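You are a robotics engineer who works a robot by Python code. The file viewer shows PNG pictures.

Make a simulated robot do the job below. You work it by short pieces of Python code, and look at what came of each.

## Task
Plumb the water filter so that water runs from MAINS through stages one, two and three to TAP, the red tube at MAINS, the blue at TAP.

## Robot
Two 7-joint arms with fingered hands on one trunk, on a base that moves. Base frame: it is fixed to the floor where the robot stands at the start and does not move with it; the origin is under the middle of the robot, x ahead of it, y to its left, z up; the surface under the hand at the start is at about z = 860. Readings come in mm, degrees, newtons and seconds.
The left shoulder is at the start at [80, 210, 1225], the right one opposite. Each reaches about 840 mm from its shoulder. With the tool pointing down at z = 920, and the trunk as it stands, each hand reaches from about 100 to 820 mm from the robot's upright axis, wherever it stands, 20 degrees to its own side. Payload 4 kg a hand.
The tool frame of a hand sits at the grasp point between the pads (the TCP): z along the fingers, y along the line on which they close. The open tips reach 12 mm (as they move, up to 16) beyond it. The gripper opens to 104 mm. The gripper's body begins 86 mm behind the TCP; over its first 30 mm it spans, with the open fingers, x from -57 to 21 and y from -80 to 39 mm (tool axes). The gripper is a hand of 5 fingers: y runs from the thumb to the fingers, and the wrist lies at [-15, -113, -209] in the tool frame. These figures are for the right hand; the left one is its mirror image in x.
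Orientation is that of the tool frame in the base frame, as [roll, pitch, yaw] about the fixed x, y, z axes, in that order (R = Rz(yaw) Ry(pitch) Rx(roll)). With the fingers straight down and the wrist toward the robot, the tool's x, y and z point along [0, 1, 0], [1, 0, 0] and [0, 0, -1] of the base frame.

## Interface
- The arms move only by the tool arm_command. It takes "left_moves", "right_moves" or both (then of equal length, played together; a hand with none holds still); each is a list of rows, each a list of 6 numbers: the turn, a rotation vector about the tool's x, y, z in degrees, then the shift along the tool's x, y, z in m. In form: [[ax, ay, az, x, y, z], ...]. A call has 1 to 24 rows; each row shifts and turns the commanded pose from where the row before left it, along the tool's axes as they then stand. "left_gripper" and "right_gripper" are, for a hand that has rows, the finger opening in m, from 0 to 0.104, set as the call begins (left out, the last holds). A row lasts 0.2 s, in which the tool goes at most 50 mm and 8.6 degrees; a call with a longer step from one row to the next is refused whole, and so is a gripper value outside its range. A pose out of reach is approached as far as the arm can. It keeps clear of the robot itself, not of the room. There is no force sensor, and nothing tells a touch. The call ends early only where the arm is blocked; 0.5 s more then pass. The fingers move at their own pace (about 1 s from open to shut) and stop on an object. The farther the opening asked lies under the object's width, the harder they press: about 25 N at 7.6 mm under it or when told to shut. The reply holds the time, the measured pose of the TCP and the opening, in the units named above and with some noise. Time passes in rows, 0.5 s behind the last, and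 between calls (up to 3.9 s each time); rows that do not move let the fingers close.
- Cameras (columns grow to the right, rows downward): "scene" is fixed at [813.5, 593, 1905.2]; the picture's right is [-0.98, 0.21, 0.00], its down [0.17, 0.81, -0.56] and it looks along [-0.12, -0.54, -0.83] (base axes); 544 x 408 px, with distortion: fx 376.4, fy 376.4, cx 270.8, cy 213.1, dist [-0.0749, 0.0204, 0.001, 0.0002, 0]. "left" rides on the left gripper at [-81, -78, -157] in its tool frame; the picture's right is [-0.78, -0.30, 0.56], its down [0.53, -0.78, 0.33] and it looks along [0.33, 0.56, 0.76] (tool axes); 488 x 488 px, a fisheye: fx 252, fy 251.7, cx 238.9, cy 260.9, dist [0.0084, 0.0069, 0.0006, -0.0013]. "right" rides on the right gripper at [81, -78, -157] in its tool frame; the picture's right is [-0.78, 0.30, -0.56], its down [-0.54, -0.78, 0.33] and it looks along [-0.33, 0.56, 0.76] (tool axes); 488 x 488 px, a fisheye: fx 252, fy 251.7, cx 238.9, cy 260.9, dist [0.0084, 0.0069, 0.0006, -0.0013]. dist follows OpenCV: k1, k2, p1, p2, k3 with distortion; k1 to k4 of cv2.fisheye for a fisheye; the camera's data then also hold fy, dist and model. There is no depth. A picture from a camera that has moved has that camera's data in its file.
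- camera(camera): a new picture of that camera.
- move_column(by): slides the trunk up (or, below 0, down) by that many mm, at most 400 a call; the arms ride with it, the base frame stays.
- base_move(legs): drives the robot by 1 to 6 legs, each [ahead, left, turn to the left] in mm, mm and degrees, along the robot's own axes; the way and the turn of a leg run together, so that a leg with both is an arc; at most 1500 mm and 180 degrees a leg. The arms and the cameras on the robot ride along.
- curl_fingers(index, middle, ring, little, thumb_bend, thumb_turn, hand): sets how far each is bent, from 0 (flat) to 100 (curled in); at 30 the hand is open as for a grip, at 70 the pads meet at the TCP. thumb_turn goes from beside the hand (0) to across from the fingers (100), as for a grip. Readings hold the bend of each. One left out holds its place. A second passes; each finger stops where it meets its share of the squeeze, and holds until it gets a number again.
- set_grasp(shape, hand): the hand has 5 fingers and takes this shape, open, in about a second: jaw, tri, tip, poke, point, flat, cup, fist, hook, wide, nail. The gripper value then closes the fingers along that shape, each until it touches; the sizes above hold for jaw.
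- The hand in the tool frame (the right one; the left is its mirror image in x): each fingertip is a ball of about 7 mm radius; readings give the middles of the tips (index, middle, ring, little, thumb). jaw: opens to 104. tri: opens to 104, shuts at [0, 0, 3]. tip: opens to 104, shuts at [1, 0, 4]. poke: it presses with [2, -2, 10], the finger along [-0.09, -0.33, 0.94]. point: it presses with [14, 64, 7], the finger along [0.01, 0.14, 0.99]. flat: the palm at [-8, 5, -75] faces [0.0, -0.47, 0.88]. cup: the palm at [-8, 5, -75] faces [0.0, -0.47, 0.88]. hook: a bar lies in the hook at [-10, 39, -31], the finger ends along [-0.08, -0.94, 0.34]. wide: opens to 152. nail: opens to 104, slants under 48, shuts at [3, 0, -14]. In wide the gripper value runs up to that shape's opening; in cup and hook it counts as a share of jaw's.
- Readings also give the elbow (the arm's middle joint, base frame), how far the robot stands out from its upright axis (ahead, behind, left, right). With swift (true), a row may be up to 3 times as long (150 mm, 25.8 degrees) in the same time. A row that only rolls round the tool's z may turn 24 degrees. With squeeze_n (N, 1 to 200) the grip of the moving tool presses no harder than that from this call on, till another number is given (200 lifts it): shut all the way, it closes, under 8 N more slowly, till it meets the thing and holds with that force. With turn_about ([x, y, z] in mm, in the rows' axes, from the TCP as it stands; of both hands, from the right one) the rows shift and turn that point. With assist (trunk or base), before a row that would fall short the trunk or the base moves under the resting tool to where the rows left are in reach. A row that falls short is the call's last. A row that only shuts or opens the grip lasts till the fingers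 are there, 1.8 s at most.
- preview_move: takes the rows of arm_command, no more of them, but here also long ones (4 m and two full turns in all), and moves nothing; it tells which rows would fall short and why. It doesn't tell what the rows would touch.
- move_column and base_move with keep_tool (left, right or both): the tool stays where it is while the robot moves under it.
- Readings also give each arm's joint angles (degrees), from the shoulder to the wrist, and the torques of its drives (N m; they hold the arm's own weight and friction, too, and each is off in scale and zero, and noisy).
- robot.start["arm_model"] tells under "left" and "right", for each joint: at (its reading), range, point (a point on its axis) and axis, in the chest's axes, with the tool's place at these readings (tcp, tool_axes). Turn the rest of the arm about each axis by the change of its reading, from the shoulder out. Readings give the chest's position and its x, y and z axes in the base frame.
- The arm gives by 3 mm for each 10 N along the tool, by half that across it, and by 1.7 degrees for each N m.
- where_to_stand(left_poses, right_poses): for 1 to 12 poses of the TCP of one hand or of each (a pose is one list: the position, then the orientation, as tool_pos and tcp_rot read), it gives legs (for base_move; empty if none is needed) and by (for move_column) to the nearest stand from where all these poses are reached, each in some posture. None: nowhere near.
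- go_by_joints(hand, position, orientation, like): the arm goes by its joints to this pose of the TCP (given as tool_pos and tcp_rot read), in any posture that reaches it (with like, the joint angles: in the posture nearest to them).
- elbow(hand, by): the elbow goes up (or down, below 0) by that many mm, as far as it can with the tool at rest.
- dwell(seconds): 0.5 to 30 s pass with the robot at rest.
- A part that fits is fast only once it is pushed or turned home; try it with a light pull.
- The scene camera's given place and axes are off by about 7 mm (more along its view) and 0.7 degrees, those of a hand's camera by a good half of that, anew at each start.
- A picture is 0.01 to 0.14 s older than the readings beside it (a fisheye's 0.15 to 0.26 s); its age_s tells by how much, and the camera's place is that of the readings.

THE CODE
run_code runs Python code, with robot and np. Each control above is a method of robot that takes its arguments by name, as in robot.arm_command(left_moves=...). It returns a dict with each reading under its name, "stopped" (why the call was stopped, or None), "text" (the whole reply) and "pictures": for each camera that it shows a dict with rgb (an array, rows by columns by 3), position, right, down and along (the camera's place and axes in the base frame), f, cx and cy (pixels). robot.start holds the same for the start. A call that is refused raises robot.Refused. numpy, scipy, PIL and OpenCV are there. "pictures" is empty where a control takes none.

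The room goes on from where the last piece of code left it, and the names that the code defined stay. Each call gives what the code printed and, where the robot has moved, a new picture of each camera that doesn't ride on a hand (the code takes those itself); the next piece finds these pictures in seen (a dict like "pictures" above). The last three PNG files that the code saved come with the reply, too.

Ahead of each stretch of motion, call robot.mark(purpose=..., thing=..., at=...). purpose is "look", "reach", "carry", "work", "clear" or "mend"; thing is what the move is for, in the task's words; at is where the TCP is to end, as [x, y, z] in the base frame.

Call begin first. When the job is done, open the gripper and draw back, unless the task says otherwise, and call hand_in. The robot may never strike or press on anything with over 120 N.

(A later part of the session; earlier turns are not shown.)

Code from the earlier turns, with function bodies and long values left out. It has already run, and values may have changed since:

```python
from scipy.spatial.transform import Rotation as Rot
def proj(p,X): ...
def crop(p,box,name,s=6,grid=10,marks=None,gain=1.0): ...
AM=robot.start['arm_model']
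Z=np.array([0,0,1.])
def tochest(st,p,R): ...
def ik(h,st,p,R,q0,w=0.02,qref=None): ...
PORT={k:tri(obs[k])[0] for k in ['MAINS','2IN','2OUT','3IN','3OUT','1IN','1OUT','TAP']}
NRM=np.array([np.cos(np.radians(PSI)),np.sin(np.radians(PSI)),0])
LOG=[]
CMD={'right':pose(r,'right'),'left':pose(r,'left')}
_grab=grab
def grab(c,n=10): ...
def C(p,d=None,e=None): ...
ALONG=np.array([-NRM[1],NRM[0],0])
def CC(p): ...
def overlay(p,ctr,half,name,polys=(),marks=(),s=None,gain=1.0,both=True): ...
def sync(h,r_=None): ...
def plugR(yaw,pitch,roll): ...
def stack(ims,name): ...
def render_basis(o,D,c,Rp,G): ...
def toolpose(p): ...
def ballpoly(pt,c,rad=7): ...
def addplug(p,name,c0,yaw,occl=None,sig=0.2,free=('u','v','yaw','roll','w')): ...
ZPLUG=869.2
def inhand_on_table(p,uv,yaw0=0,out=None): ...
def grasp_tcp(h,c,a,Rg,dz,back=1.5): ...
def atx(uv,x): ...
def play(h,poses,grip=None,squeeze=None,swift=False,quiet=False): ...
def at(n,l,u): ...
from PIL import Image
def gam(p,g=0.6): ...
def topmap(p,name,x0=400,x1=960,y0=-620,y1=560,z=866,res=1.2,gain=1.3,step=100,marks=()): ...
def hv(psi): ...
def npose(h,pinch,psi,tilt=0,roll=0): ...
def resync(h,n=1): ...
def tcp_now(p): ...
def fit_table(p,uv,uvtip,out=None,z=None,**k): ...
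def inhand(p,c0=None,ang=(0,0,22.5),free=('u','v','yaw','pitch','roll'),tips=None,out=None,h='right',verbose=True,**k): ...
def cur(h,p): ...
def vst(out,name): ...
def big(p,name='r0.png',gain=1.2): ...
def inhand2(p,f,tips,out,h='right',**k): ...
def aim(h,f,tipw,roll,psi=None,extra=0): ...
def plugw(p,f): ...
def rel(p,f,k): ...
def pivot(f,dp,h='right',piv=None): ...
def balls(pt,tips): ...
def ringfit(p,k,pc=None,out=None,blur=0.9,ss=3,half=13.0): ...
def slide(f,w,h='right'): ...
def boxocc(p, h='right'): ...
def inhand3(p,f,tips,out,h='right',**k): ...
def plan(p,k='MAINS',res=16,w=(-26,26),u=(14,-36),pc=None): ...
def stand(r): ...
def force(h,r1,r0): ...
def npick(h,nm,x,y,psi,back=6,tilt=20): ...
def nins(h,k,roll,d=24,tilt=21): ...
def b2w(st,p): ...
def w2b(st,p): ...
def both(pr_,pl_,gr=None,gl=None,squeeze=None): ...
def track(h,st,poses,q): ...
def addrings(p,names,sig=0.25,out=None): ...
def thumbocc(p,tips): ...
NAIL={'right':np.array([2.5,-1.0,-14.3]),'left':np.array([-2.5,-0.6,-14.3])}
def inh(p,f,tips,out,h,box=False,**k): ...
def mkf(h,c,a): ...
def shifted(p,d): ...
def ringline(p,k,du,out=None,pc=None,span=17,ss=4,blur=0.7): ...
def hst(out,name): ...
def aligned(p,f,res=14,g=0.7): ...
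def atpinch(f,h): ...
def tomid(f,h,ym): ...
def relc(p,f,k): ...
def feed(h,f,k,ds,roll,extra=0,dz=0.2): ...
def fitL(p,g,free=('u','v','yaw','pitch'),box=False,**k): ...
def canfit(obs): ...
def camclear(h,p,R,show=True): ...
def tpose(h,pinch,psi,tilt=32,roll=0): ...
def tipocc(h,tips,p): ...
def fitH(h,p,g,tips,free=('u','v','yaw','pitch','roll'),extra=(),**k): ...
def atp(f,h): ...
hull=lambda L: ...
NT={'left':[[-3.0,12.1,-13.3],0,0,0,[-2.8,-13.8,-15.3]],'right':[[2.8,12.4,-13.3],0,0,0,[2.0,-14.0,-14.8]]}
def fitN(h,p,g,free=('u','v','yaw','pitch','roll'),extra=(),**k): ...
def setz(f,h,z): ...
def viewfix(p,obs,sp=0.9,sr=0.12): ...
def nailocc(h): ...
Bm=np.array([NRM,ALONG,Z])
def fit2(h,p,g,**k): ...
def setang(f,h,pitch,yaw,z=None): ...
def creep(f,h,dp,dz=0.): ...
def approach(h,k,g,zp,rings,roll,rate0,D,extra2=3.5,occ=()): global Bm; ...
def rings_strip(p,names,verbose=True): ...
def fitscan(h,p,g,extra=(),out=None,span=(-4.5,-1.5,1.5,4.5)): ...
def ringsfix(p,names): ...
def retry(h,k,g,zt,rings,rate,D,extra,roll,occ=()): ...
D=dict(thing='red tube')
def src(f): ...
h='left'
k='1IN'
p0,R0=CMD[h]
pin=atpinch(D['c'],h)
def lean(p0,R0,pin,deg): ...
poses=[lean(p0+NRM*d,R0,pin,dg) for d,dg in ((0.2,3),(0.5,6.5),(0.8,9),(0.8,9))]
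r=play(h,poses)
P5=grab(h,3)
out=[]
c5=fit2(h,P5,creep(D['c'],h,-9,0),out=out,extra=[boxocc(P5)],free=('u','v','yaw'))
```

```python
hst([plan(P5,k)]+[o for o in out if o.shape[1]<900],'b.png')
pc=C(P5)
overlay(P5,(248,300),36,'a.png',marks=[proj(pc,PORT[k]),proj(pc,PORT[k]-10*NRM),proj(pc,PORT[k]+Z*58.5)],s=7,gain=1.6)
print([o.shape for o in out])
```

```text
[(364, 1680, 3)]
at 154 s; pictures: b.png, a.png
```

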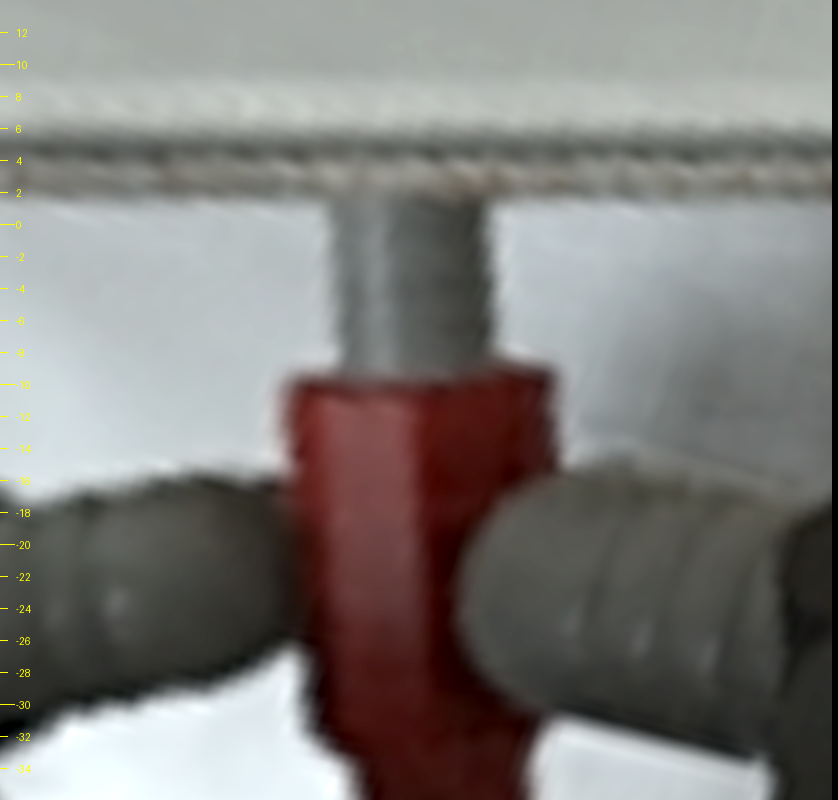

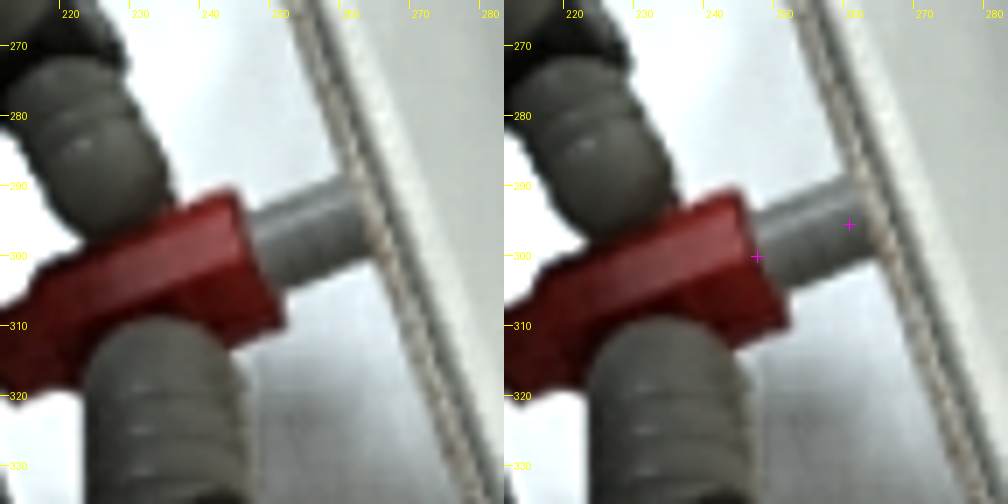

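```python
for r in LOG[-9:]: print(r['t'],r['left_tool_pos'],r['left_opening'],r['left_fingertips'][0],r['left_fingertips'][4],r['left_bend'])
P6=grab(h,10);out=[]
c6=fitscan(h,P6,c5,extra=[boxocc(P6)],out=out,span=(-6,-3,0,3,6));relc(P6,c6,k)
print('toolpose',toolpose(P6)[0],'cmd',CMD[h][0])
for nm in ('P1','P3','P4','P5'): print(nm,toolpose(D[nm])[0],D[nm].get('e'))
Image.fromarray(out[0]).save('a.png')
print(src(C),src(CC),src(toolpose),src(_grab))
```

```text
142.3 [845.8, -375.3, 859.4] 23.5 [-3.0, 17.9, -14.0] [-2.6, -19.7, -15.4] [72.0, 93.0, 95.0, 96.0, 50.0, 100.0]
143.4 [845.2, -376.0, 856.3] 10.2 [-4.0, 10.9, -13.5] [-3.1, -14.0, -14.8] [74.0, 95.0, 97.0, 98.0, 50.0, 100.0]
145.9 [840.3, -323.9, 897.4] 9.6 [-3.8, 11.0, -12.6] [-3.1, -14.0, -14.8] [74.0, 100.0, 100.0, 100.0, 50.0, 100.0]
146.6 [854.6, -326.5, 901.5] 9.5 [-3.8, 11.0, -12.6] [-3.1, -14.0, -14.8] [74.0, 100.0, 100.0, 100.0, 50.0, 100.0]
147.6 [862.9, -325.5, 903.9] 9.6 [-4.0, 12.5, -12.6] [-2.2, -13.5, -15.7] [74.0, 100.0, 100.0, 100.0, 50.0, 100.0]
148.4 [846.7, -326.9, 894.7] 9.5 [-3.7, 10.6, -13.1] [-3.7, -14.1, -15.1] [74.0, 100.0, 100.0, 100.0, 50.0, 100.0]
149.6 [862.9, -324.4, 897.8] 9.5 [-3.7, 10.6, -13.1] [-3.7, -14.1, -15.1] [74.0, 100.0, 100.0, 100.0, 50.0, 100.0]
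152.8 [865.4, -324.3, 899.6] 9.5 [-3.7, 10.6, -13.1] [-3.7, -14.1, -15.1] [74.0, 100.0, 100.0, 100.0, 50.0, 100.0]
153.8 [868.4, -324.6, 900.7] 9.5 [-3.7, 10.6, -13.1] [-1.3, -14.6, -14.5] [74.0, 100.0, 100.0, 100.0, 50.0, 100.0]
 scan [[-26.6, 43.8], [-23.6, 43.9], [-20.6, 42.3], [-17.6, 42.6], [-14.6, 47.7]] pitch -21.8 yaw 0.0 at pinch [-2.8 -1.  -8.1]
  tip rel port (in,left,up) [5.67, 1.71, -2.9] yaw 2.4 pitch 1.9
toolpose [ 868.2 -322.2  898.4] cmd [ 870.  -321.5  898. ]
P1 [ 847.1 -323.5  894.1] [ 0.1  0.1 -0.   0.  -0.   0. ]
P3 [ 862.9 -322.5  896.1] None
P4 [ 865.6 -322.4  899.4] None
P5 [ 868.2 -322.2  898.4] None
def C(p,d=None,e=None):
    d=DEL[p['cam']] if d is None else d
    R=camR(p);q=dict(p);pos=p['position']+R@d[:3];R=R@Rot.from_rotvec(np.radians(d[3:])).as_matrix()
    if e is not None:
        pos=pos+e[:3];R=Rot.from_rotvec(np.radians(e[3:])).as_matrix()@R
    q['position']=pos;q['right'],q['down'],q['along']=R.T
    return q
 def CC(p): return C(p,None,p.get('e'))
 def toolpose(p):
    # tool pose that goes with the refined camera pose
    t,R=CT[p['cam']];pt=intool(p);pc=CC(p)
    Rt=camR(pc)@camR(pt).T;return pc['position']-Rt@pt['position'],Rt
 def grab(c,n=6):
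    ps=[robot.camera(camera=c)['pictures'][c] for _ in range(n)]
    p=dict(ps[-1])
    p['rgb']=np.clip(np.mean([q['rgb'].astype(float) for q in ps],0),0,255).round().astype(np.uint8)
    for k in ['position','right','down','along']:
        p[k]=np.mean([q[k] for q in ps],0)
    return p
at 154 s; pictures: a.png
```

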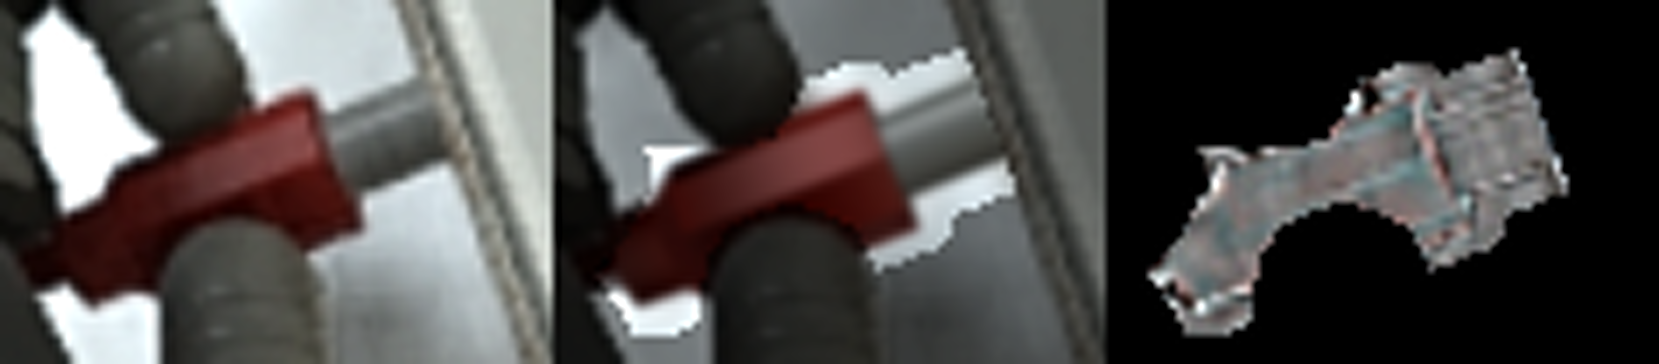

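```python
p0,R0=CMD[h]
tipw=p0+R0@(c5[0]+24*c5[1][:,0])
def about(p0,R0,X,rv,sh=0):
    Q=Rot.from_rotvec(np.radians(rv)).as_matrix();return X+Q@(p0-X)+sh,Q@R0
poses=[about(p0,R0,tipw,Z*-2.2*u,Z*0.5*u+NRM*d) for u,d in ((0.6,0),(1,0.3),(1,1.5),(1,3),(1,4.3),(1,4.3))]
camclear(h,*poses[-1])
r=play(h,poses,grip=0,squeeze=12)
P7=grab(h,3);print(force(h,r,D['rfree']));out=[]
c7=fit2(h,P7,c5,out=out,extra=[boxocc(P7)],free=('u','v','yaw'));relc(P7,c7,k)
hst([plan(P7,k)],'b.png')
```

```text
camera (in,left,up of 1IN) [  1. -70. 166.] clear 16.4
t 155.1 pos [ 871.5 -323.2  900.2] err [-2.8 -3.   1.7] roterr [0.09, -0.2, 0.31] open 8.8
 tips [-2.9, 11.6, -12.8] [-3.2, -13.3, -14.8] q [-15.8, 65.0, 62.7, 42.1, -95.2, -86.4, 126.3] tq [0.3, 20.45, -6.15, 2.8, -1.32, 1.71, 0.14]
[ 7.  -3.1  1.4]
 fit {'u': (-0.0, 0.04), 'v': (-0.01, 0.02), 'yaw': (0.08, 0.1)} rms 6.17 it 0 c [ -3.7  -2.9 -11.1]
  tip rel port (in,left,up) [8.89, 0.18, 2.49] yaw 0.7 pitch 5.1
at 155 s; pictures: scene, b.png
```

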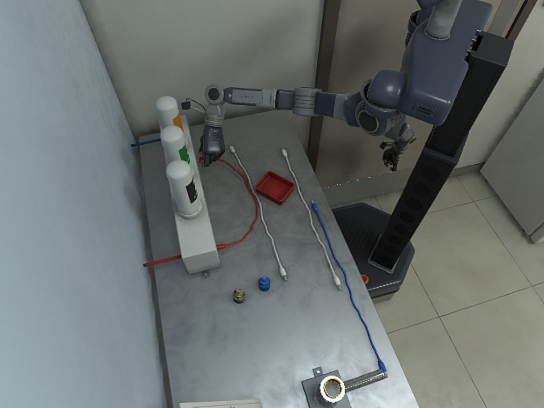

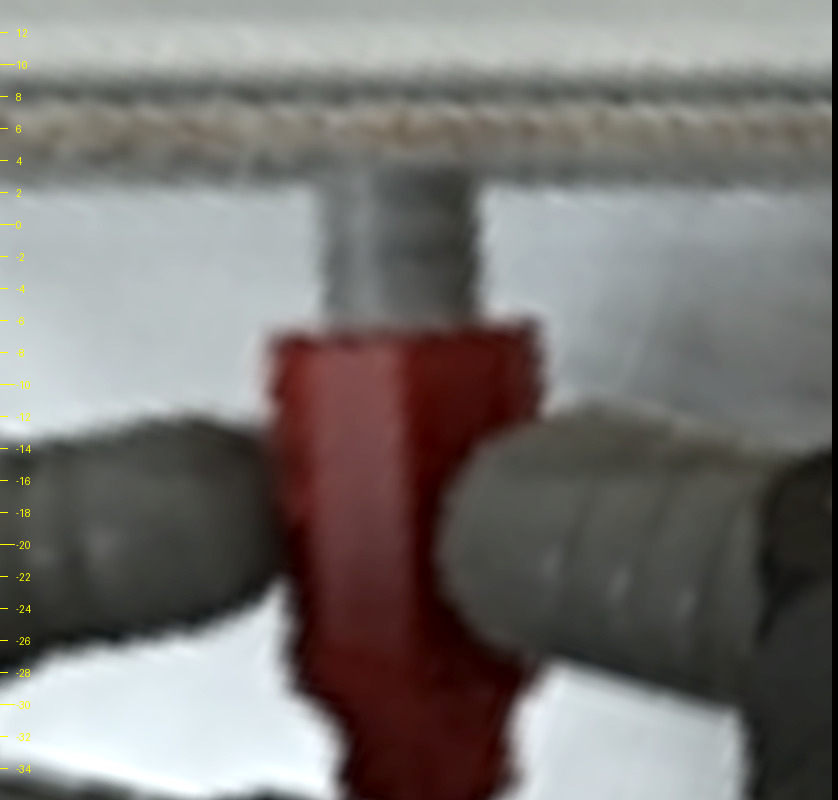

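```python
p0,R0=CMD[h]
W_=[(0.3,0,1.2),(0.7,1.0,0.7),(1.1,1.0,-0.7),(1.5,0,-1.2),(2.0,-1.0,-0.6),(2.5,-0.8,0.6),(3,0,0),(3,0,0)]
r=play(h,[(p0+Bm.T@np.array(w),R0) for w in W_])
P8=grab(h,4);print(force(h,r,D['rfree']));out=[]
c8=fit2(h,P8,setang(c7,h,-22.5,c7[2]['yaw']+1.6),out=out,extra=[boxocc(P8)],free=('u','v','yaw'));relc(P8,c8,k)
hst([plan(P8,k)],'b.png')
```

```text
t 156.7 pos [ 873.1 -323.3  900.1] err [-4.2 -3.3  1.6] roterr [0.09, -0.2, 0.31] open 8.6
 tips [-2.9, 11.6, -12.8] [-3.2, -13.3, -14.8] q [-15.5, 65.0, 62.4, 41.9, -95.1, -86.4, 126.2] tq [0.79, 19.55, -6.63, 2.92, -1.52, 1.72, 0.18]
[ 7.7 -2.2  1. ]
 fit {'u': (0.01, 0.04), 'v': (0.01, 0.02), 'yaw': (0.62, 0.1)} rms 6.20 it 5 c [ -3.6  -3.  -11.1]
  tip rel port (in,left,up) [10.18, -0.08, 0.35] yaw 1.2 pitch 1.2
at 157 s; pictures: scene, b.png
```

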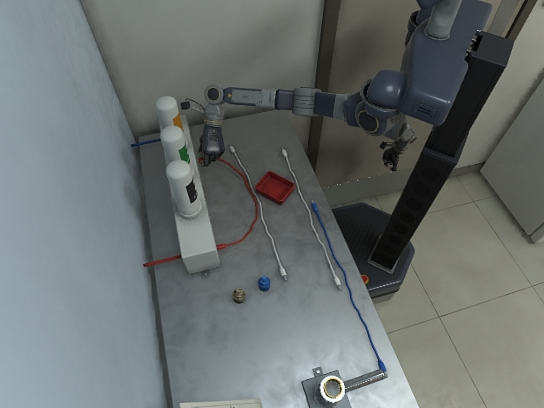

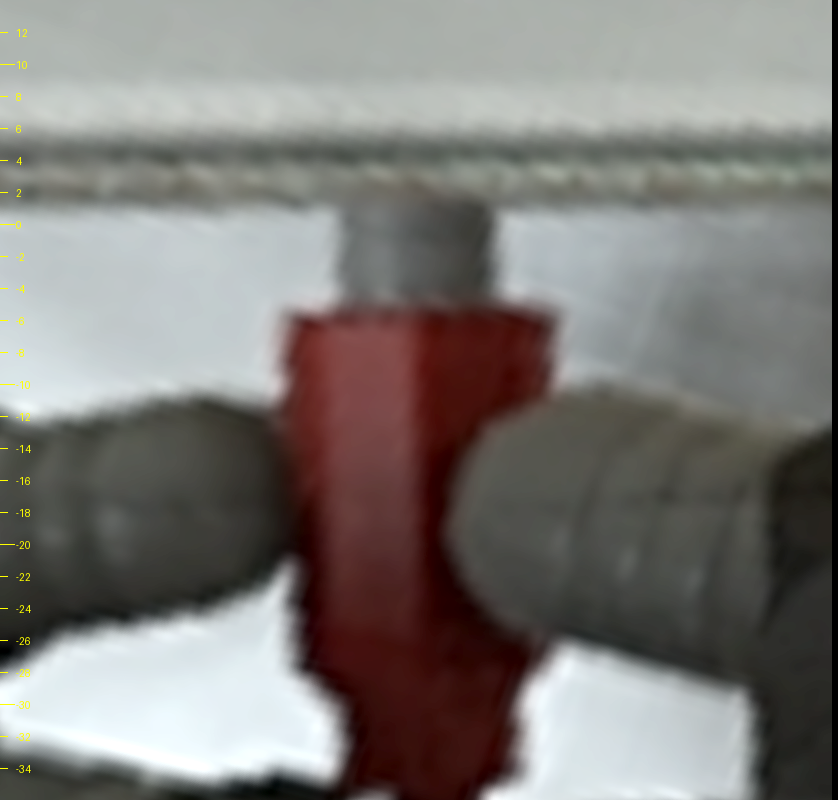

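```python
p0,R0=CMD[h];camclear(h,p0+8*NRM,R0)
r=play(h,[(p0+NRM*d,R0) for d in (2,4.5,7,9,10,10)])
P9=grab(h,4);print(force(h,r,D['rfree']));out=[]
c9=fit2(h,P9,c8,out=out,extra=[boxocc(P9)],free=('u','v','yaw'));relc(P9,c9,k)
hst([plan(P9,k)],'b.png')
```

```text
camera (in,left,up of 1IN) [ 12. -70. 166.] clear 10.1
t 158.1 pos [ 881.5 -321.9  900.2] err [-5.8 -2.7  1.7] roterr [0.08, -0.1, 0.31] open 8.7
 tips [-2.9, 11.6, -12.8] [-2.0, -13.6, -15.3] q [-13.4, 65.9, 61.8, 38.8, -95.3, -86.3, 127.2] tq [1.8, 20.85, -7.05, 3.29, -1.94, 3.45, 0.26]
[15.5 -3.7 -0.2]
 fit {'u': (-1.13, 0.12), 'v': (-0.15, 0.04), 'yaw': (-1.72, 0.27)} rms 7.26 it 5 c [ -1.1  -2.9 -12.5]
  tip rel port (in,left,up) [16.34, -1.86, 1.29] yaw -1.0 pitch 1.1
at 158 s; pictures: scene, b.png
```

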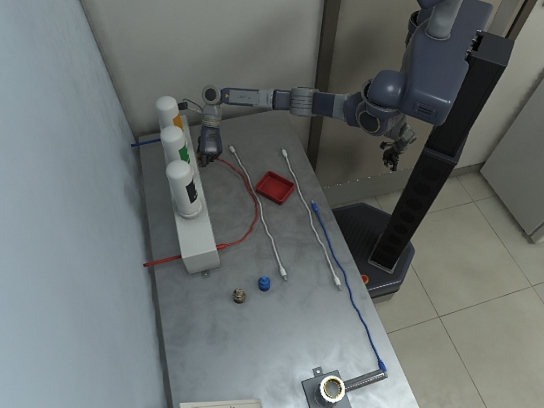

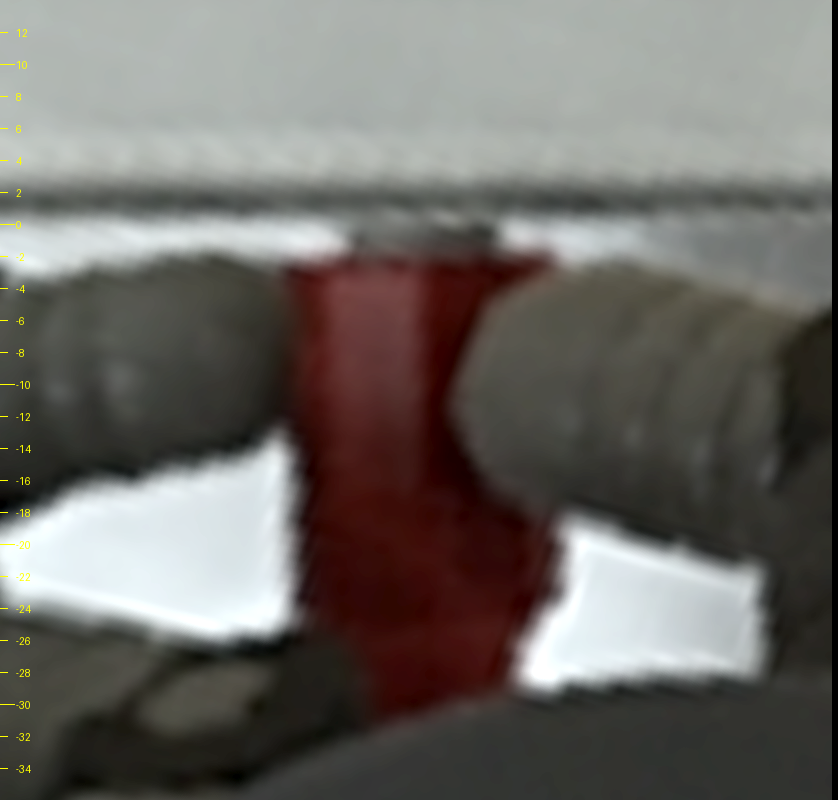

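```python
p0,R0=CMD[h];BM={'left':np.array([-2.6,-0.9,-14.1]),'right':np.array([2.4,-1,-14.1])}
print('ball mid rel port',Bm@(p0+R0@BM[h]-PORT[k]))
robot.mark(purpose='work',thing='red tube: grip behind the plug body to push it home in 1 IN',at=(p0-28*NRM-2*Z).round().tolist())
W_=[(-3,0,0),(-5,0,0),(-11,0,-.5),(-19,0,-1.2),(-26,0,-1.8),(-28,0,-2),(-28,0,-2)]
r=play(h,[(p0+Bm.T@np.array(w),R0) for w in W_],grip=21)
Q1=grab(h,6);print(force(h,r,D['rfree']));D['rfree2']=r
p0,R0=CMD[h];print('ball mid rel port',Bm@(p0+R0@BM[h]-PORT[k]))
hst([plan(Q1,k,res=14,u=(14,-48))],'b.png');big(Q1,'a.png')
```

```text
ball mid rel port [-3.5  2.3  1.7]
t 159.8 pos [ 860.  -325.5  898.1] err [ 0.6 -4.1  1.6] roterr [-0.08, -0.32, 0.23] open 21.2
 tips [-3.7, 18.3, -14.1] [-2.1, -18.4, -14.4] q [-19.2, 63.7, 64.6, 46.6, -95.6, -86.1, 125.2] tq [0.47, 18.17, -4.99, 2.38, -1.01, 0.02, 0.09]
[ 0.8 -0.2  0.1]
ball mid rel port [-31.5   2.3  -0.3]
at 160 s; pictures: scene, b.png, a.png
```

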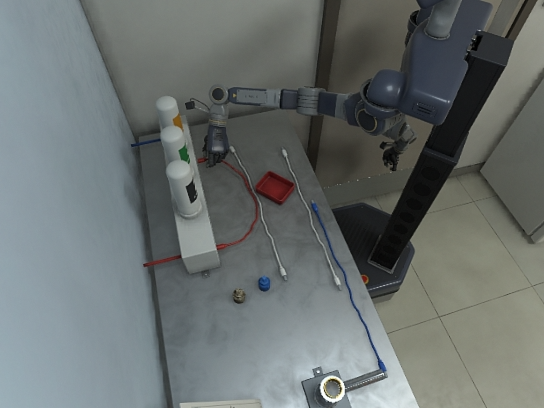

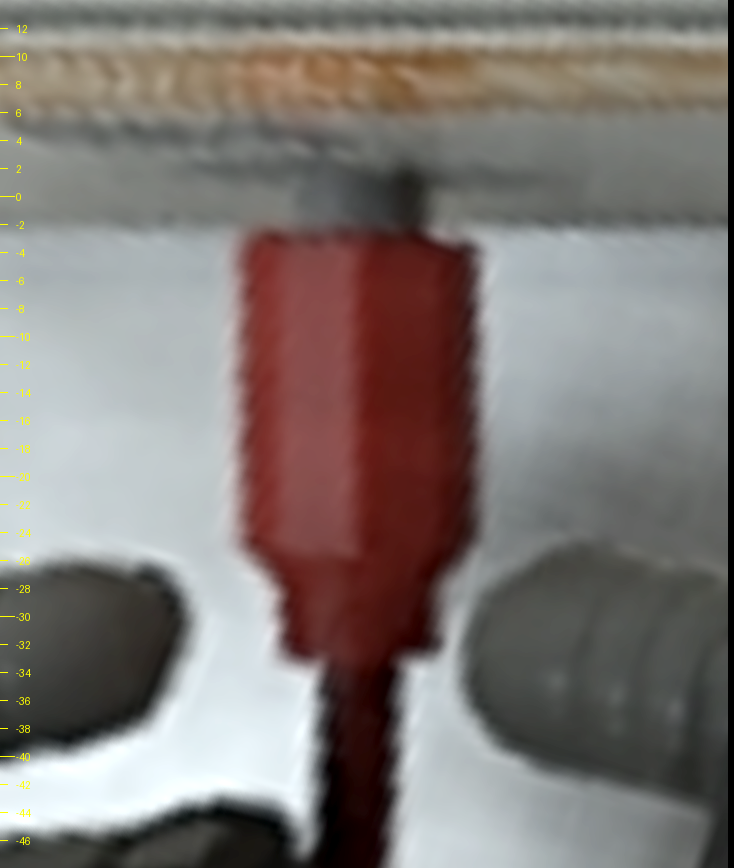

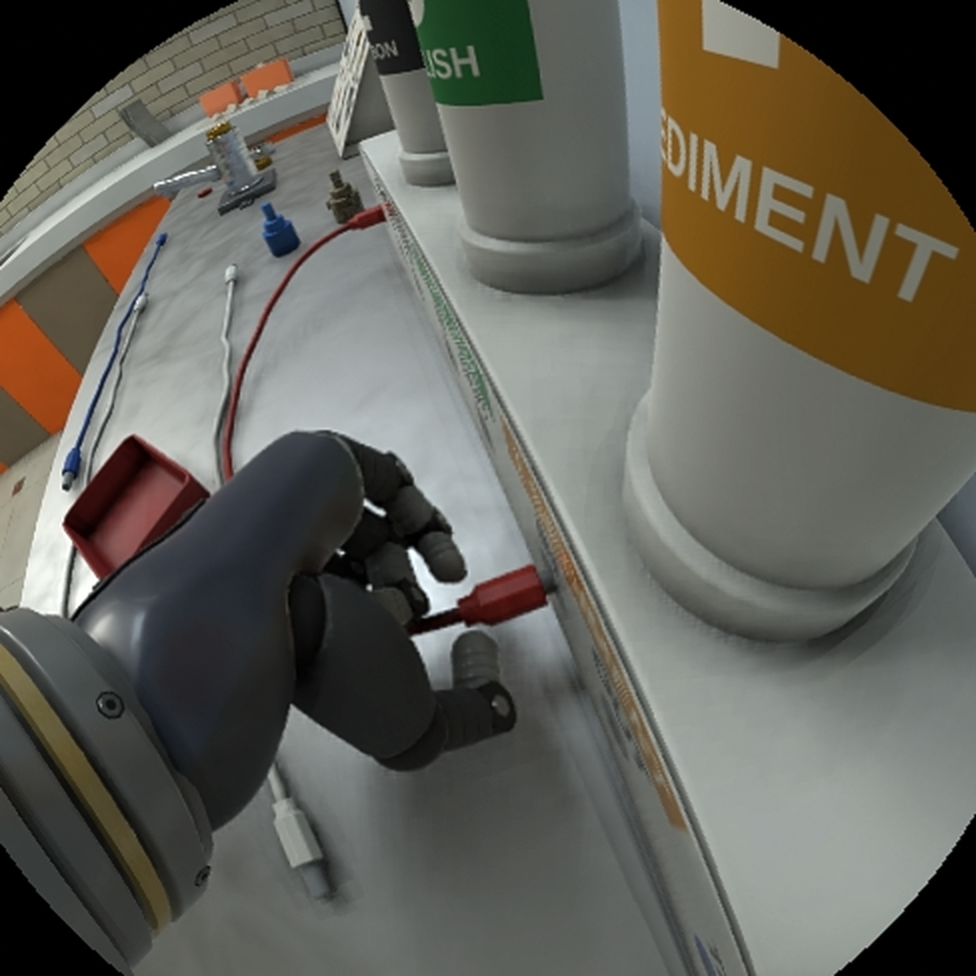

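```python
p0,R0=CMD[h]
robot.mark(purpose='work',thing='red tube: push the plug home in 1 IN',at=(p0+13*NRM).round().tolist())
W_=[(.5,-.6,-.8),(1,-1,-1.5),(1,-1,-1.5),(1,-1,-1.5),(2.5,-1,-1.5),(5.5,-1,-1.5),(9,-1,-1.5),(12,-1,-1.5),(13.5,-1,-1.5),(13.5,-1,-1.5)]
r=play(h,[(p0+Bm.T@np.array(w),R0) for w in W_],grip=0,squeeze=14)
Q2=grab(h,6);print(force(h,r,D['rfree2']))
hst([plan(Q2,k,res=14,u=(14,-48))],'b.png')
```

```text
t 162.0 pos [ 865.6 -323.6  895.1] err [-7.3 -2.3  0.1] roterr [0.06, 0.2, 0.31] open 5.9
 tips [-3.4, 8.7, -13.0] [-1.5, -11.9, -16.0] q [-16.4, 64.6, 63.9, 42.2, -95.7, -86.2, 126.5] tq [1.34, 23.37, -9.64, 3.13, -2.11, 4.58, 0.22]
[17.6 -6.8  3. ]
at 162 s; pictures: scene, b.png
```

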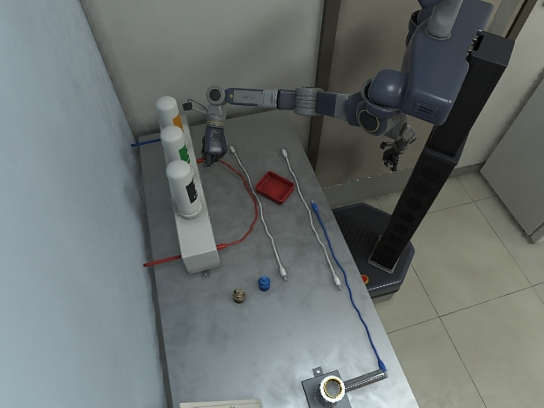

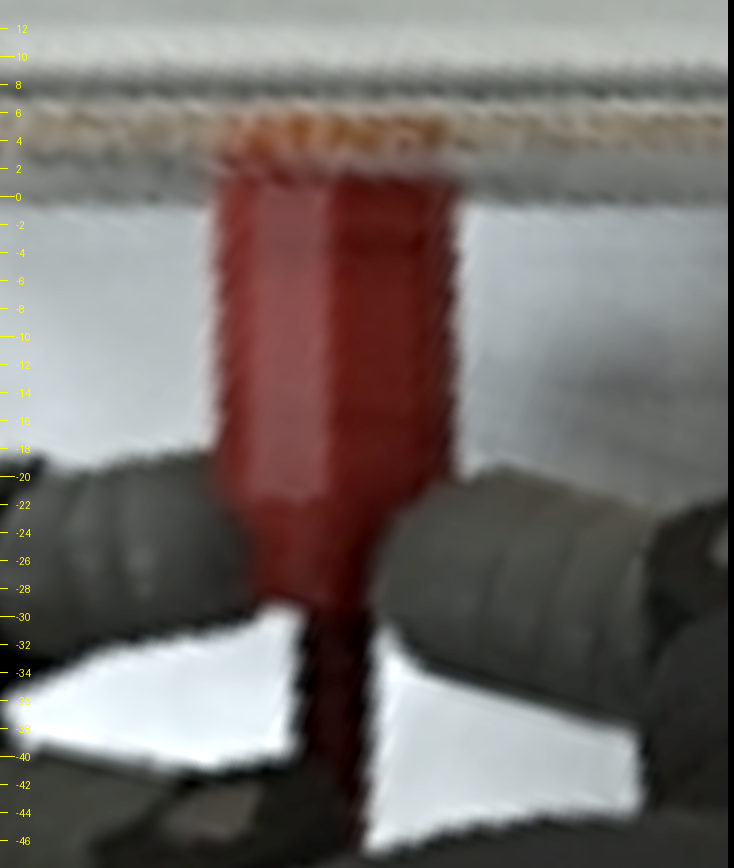

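```python
p0,R0=CMD[h]
robot.mark(purpose='work',thing='red tube: light pull test at 1 IN',at=(p0-11*NRM).round().tolist())
r=play(h,[(p0-NRM*d,R0) for d in (4,8,11,11.5,11.5)])
Q3=grab(h,6);print(force(h,r,D['rfree2']))
S0=grab('scene',8)
hst([plan(Q3,k,res=14,u=(14,-48))],'b.png');topmap(S0,'a.png')
```

```text
t 163.1 pos [ 863.2 -324.2  895.5] err [ 1.7 -2.   0.5] roterr [0.06, 0.2, -0.09] open 4.2
 tips [-3.4, 9.0, -13.3] [-3.0, -12.2, -15.7] q [-18.2, 63.8, 64.0, 45.1, -95.3, -86.0, 125.3] tq [-1.36, 18.34, -4.66, 2.38, -0.6, -1.05, -0.09]
[-6.2 -0.6  2.1]
at 163 s; pictures: scene, b.png, a.png
```

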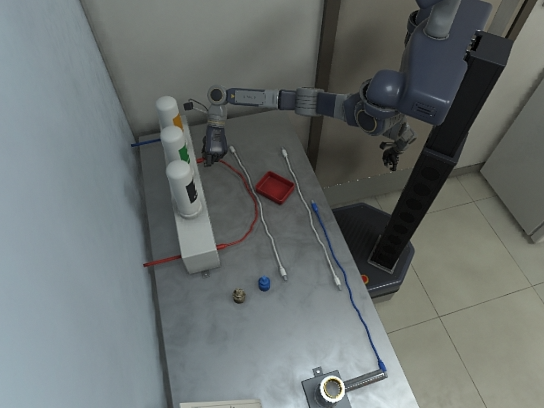

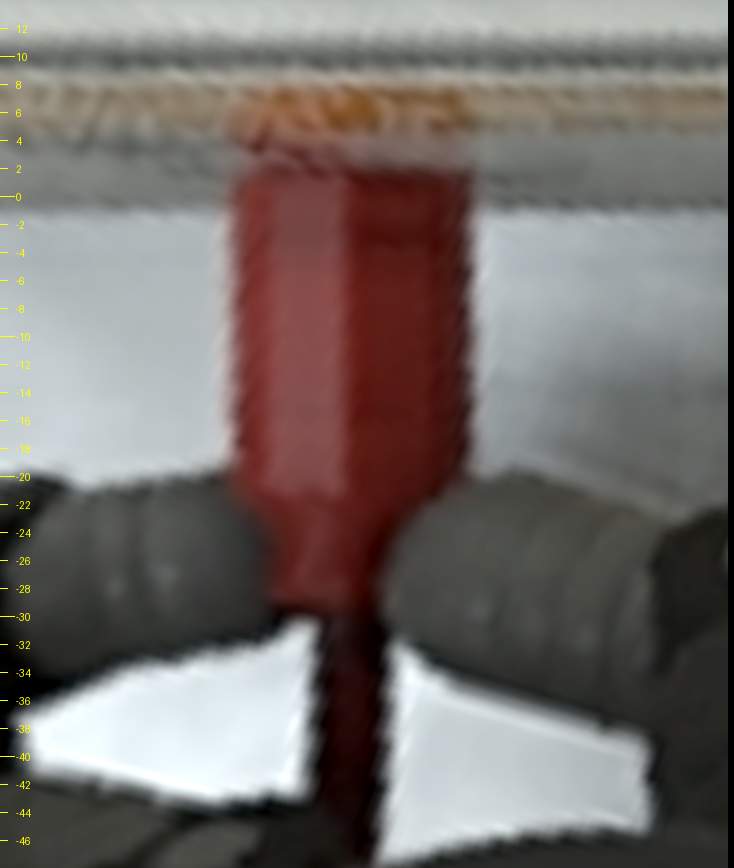

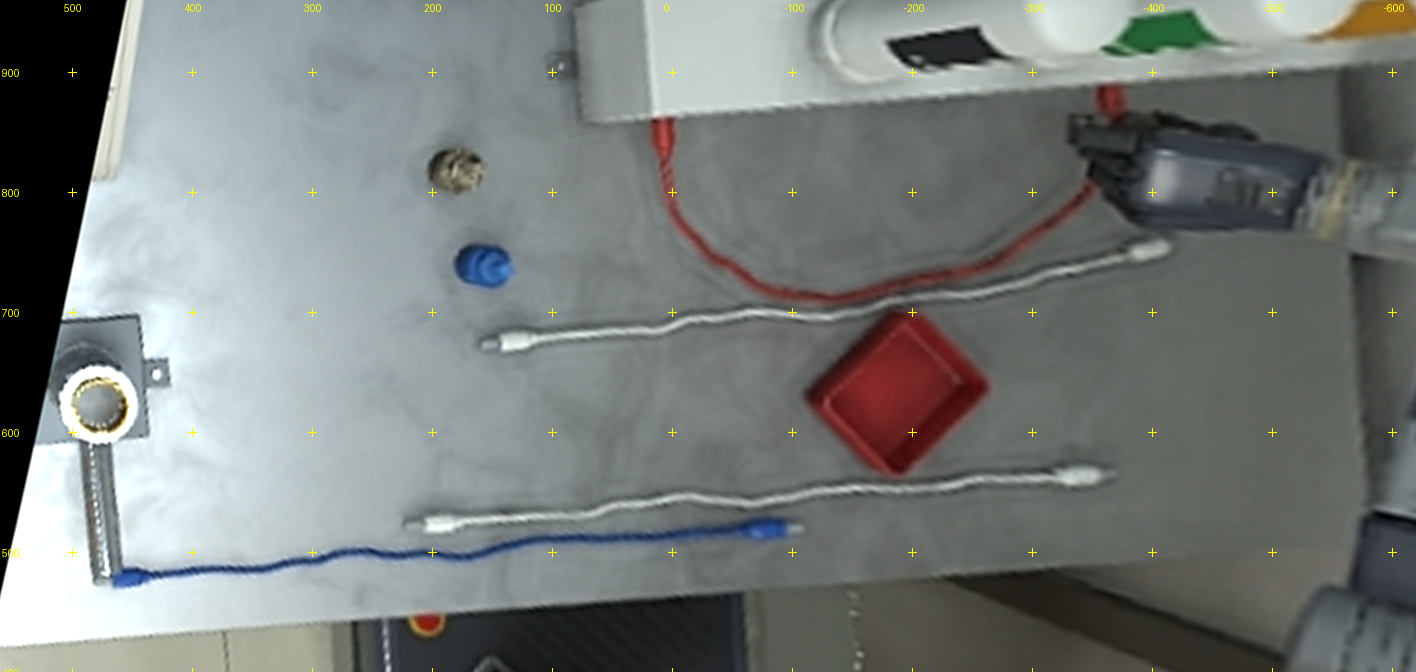

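```python
for nm,p in (('Q1',Q1),('Q3',Q3),('P8',P8),('P5',P5)):
    pc=CC(p);uv=proj(pc,np.array([755,-395,ZPLUG]));ut=proj(pc,np.array([755,-395,ZPLUG])+26*hv(-82))
    out=[]
    c_,y_=fit_table(p,uv,ut,out=out);print(nm,uv,c_,y_)
    if nm=='Q1': o1=out[0]
Image.fromarray(o1).save('a.png')
for nm,p,c in (('P4',D['P4'],D['c']),('P5',P5,c5),('P7',P7,c7),('P8',P8,c8)):
    t,R=toolpose(p);zs=[z for z in np.arange(-16,-5,.1)]
    z=min(zs,key=lambda z:abs((t+R@atpinch(setz(c,h,z),h))[2]-PORT[k][2]));f=setz(c,h,z);print(nm,'port-referenced z',round(z,1),atpinch(f,h),Bm@(t+R@atpinch(f,h)-PORT[k]))
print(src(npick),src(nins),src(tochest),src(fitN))
```

```text
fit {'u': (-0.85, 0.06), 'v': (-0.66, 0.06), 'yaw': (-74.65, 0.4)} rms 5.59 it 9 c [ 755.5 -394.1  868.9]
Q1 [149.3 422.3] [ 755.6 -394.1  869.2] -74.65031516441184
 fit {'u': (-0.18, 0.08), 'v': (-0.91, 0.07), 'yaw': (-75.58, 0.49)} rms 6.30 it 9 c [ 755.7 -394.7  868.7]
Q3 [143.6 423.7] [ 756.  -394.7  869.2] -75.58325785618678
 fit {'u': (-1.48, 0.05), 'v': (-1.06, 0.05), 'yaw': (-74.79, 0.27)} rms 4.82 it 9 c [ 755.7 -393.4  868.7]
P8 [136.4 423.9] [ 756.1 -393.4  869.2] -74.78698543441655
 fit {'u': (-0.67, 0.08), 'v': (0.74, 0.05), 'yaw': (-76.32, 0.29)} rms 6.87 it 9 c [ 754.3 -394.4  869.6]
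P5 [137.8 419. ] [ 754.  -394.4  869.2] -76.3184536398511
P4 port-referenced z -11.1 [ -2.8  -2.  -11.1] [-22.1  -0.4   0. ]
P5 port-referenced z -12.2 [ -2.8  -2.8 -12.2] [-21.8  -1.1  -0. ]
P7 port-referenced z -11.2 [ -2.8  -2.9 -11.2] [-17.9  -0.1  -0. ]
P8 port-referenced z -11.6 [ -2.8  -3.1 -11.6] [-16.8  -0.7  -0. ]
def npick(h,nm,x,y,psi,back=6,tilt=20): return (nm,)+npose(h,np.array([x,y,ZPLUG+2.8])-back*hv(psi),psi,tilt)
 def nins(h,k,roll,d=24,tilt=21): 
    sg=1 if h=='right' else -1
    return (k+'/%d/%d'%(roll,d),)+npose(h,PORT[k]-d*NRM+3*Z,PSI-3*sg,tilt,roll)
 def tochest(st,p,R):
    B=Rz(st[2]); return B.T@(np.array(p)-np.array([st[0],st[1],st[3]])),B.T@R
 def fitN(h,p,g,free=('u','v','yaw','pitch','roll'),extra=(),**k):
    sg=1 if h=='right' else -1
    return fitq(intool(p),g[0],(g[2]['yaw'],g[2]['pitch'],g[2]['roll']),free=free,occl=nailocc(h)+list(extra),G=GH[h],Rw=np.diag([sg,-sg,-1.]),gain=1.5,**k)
at 163 s; pictures: a.png
```

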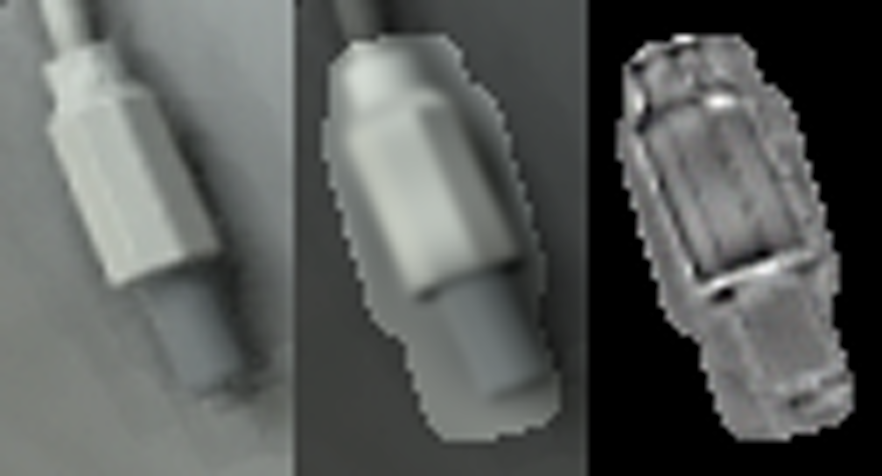

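```python
h='left'
def test2(h,st,poses,q=None):
    q=np.array(LOG[-1][h+'_joint angles']) if q is None else q;print('stand',st)
    for n,p,R in poses:
        q,e,pts=ik(h,st,p,R,q,qref=q)
        print(' ',n,'err %.1f'%e,'q',q.round(),'d %.0f'%np.linalg.norm(pts[5]-pts[1]),'elb',pts[3].round(),'wr',pts[5].round())
    return q
print(AM[h]['range'])
for tz in (1225,1175,1140):
    test2(h,(171.4,-214.4,-41.5,tz),[npick(h,'W1R',755.4,-394.2,-75,5.5,19),nins(h,'1OUT',1,44,21),nins(h,'1OUT',1,16,16),nins(h,'1OUT',1,22,23)])
print(PORT)
```

```text
[[-107.0, 107.0], [-66.0, 124.0], [-147.0, 147.0], [2.0, 147.0], [-164.0, 164.0], [-115.0, 115.0], [-172.0, 172.0]]
stand (171.4, -214.4, -41.5, 1225)
  W1R err 0.0 q [-38.  23.  48.  92. -32. -69.  50.] d 388 elb [ 374. -213.  944.] wr [ 624. -341. 1051.]
  1OUT/1/44 err 0.0 q [  -8.   68.   30.   20.  -66. -100.  142.] d 584 elb [ 538. -319. 1096.] wr [ 777. -501. 1092.]
  1OUT/1/16 err 61.5 q [  3.  81.  31.   2. -65. -96. 148.] d 599 elb [ 591. -299. 1162.] wr [ 835. -474. 1143.]
  1OUT/1/22 err 0.0 q [ -4.  73.  30.   9. -68. -96. 147.] d 595 elb [ 560. -313. 1119.] wr [ 793. -500. 1088.]
stand (171.4, -214.4, -41.5, 1175)
  W1R err 0.0 q [-37.  29.  48.  97. -34. -76.  44.] d 368 elb [ 380. -241.  906.] wr [ 624. -341. 1051.]
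  1OUT/1/44 err 0.0 q [ -10.   70.   32.   27.  -70. -105.  135.] d 574 elb [ 533. -329. 1057.] wr [ 777. -501. 1092.]
  1OUT/1/16 err 30.8 q [   1.   84.   34.    2.  -69. -100.  144.] d 599 elb [ 589. -306. 1127.] wr [ 829. -486. 1120.]
  1OUT/1/22 err 0.0 q [  -7.   73.   33.   19.  -72. -101.  139.] d 585 elb [ 550. -324. 1074.] wr [ 793. -500. 1088.]
stand (171.4, -214.4, -41.5, 1140)
  W1R err 0.0 q [-37.  34.  48.  99. -37. -80.  40.] d 358 elb [ 386. -263.  884.] wr [ 624. -341. 1051.]
  1OUT/1/44 err 0.0 q [ -11.   72.   33.   29.  -73. -107.  132.] d 570 elb [ 533. -335. 1035.] wr [ 777. -501. 1092.]
  1OUT/1/16 err 0.0 q [  -0.   85.   36.    3.  -71. -104.  139.] d 599 elb [ 583. -313. 1096.] wr [ 821. -497. 1098.]
  1OUT/1/22 err 0.0 q [  -8.   76.   35.   22.  -75. -104.  135.] d 581 elb [ 548. -331. 1050.] wr [ 793. -500. 1088.]
{'MAINS': array([860. ,  33.6, 910.8]), '2IN': array([866.8, -53.1, 910.8]), '2OUT': array([ 871.1, -109. ,  910.8]), '3IN': array([ 877.3, -187.6,  910.8]), '3OUT': array([ 881.7, -243.4,  910.8]), '1IN': array([ 887.8, -322. ,  910.8]), '1OUT': array([ 892.2, -377.9,  910.8]), 'TAP': array([ 899. , -464.6,  910.8])}
at 163 s; pictures: none, as the robot has not moved
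```

```python
for st in ((171.4,-214.4,-52,1200),(176,-255,-41.5,1200),(176,-235,-48,1200)):
    test2(h,st,[npick(h,'W1R',755.4,-394.2,-75,5.5,19),nins(h,'1OUT',4,44,21),nins(h,'1OUT',4,16,18),nins(h,'1OUT',4,22,23)])
    test2(h,st[:3]+(1330,),[npick(h,'W2R',566,-335,-88,5.5,19),nins(h,'3IN',4,44,21),nins(h,'3IN',4,22,23)])
    test2(h,st[:3]+(1430,),[npick(h,'BlueR',523,-72,-86,5.5,19)])
    test2(h,st[:3]+(1200,),[nins(h,'TAP',22,44,21),nins(h,'TAP',22,16,18)])
big(S0,'a.png');crop(S0,(300,0,544,330),'a.png',s=3,gain=1.5)
```

```text
stand (171.4, -214.4, -52, 1200)
  W1R err 0.0 q [-31.  19.  53. 103. -28. -74.  46.] d 344 elb [ 380. -233.  913.] wr [ 624. -341. 1051.]
  1OUT/4/44 err 0.0 q [  -5.   59.   39.   47.  -72. -102.  127.] d 533 elb [ 512. -361. 1035.] wr [ 776. -492. 1097.]
  1OUT/4/16 err 0.0 q [   1.   66.   41.   36.  -74. -100.  127.] d 558 elb [ 544. -360. 1063.] wr [ 813. -488. 1101.]
  1OUT/4/22 err 0.0 q [ -3.  62.  43.  42. -77. -98. 129.] d 545 elb [ 523. -364. 1048.] wr [ 792. -491. 1094.]
stand (171.4, -214.4, -52, 1330)
  W2R err 32.8 q [-107.   48.  147.  111.   -6.  -30.    5.] d 306 elb [ 164. -219. 1140.] wr [ 449. -268. 1057.]
  3IN/4/44 err 0.0 q [  4.  86. 140.  70.  11.  34. -40.] d 470 elb [ 577. -376. 1323.] wr [ 761. -302. 1097.]
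  3IN/4/22 err 0.0 q [  4.  82. 135.  65.  17.  36. -42.] d 484 elb [ 576. -375. 1305.] wr [ 777. -301. 1094.]
stand (171.4, -214.4, -52, 1430)
  BlueR err 20.6 q [  20.   30.  147.   87.   12.  -92. -111.] d 408 elb [ 519. -241. 1179.] wr [ 419.   13. 1055.]
stand (171.4, -214.4, -52, 1200)
  TAP/22/44 err 0.0 q [-12.  73.  70.  42. -87. -85. 134.] d 546 elb [ 495. -409. 1108.] wr [ 775. -518. 1119.]
  TAP/22/16 err 0.0 q [ -3.  77.  70.  30. -88. -85. 135.] d 569 elb [ 536. -393. 1125.] wr [ 812. -513. 1123.]
stand (176, -255, -41.5, 1200)
  W1R err 0.0 q [-36.  19.  48. 101. -27. -74.  45.] d 350 elb [ 378. -236.  913.] wr [ 624. -341. 1051.]
  1OUT/4/44 err 0.0 q [ -12.   60.   36.   45.  -69. -102.  127.] d 540 elb [ 514. -357. 1037.] wr [ 776. -492. 1097.]
  1OUT/4/16 err 0.0 q [  -6.   67.   38.   32.  -71. -100.  128.] d 565 elb [ 546. -355. 1068.] wr [ 813. -488. 1101.]
  1OUT/4/22 err 0.0 q [-10.  63.  39.  39. -74. -98. 130.] d 552 elb [ 525. -360. 1051.] wr [ 792. -491. 1094.]
stand (176, -255, -41.5, 1330)
  W2R err 20.2 q [-107.   49.  147.  111.    2.  -32.  -11.] d 308 elb [ 165. -263. 1146.] wr [ 451. -262. 1055.]
  3IN/4/44 err 0.0 q [ -6.  84. 136.  67.  16.  36. -44.] d 478 elb [ 565. -378. 1312.] wr [ 761. -302. 1097.]
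  3IN/4/22 err 0.0 q [ -6.  80. 132.  62.  22.  38. -46.] d 492 elb [ 565. -376. 1294.] wr [ 777. -301. 1094.]
stand (176, -255, -41.5, 1430)
  BlueR err 13.8 q [   6.   29.  147.   86.   14.  -90. -107.] d 410 elb [ 499. -250. 1177.] wr [ 415.   10. 1054.]
stand (176, -255, -41.5, 1200)
  TAP/22/44 err 0.0 q [-20.  74.  69.  39. -87. -85. 134.] d 552 elb [ 495. -407. 1110.] wr [ 775. -518. 1119.]
  TAP/22/16 err 0.0 q [-10.  77.  69.  26. -88. -85. 136.] d 576 elb [ 538. -388. 1128.] wr [ 812. -513. 1123.]
stand (176, -235, -48, 1200)
  W1R err 0.0 q [-33.  18.  51. 103. -27. -75.  46.] d 341 elb [ 381. -232.  911.] wr [ 624. -341. 1051.]
  1OUT/4/44 err 0.0 q [  -8.   59.   38.   49.  -71. -102.  126.] d 530 elb [ 512. -364. 1031.] wr [ 776. -492. 1097.]
  1OUT/4/16 err 0.0 q [  -3.   65.   41.   38.  -73. -100.  126.] d 555 elb [ 543. -364. 1059.] wr [ 813. -488. 1101.]
  1OUT/4/22 err 0.0 q [ -7.  62.  42.  44. -76. -98. 128.] d 542 elb [ 522. -367. 1045.] wr [ 792. -491. 1094.]
stand (176, -235, -48, 1330)
  W2R err 41.2 q [-107.   49.  147.  112.    0.  -30.   -4.] d 304 elb [ 164. -242. 1147.] wr [ 450. -271. 1059.]
  3IN/4/44 err 0.0 q [ -0.  85. 138.  70.  14.  34. -43.] d 468 elb [ 574. -383. 1318.] wr [ 761. -302. 1097.]
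  3IN/4/22 err 0.0 q [  0.  82. 133.  66.  20.  35. -45.] d 482 elb [ 574. -382. 1300.] wr [ 777. -301. 1094.]
stand (176, -235, -48, 1430)
  BlueR err 14.0 q [  15.   29.  147.   86.   13.  -92. -109.] d 410 elb [ 513. -246. 1176.] wr [ 415.   11. 1054.]
stand (176, -235, -48, 1200)
  TAP/22/44 err 0.0 q [-16.  73.  70.  44. -87. -85. 132.] d 542 elb [ 493. -414. 1106.] wr [ 775. -518. 1119.]
  TAP/22/16 err 0.0 q [ -7.  76.  70.  32. -88. -85. 133.] d 566 elb [ 533. -400. 1123.] wr [ 812. -513. 1123.]
at 163 s; pictures: a.png
```

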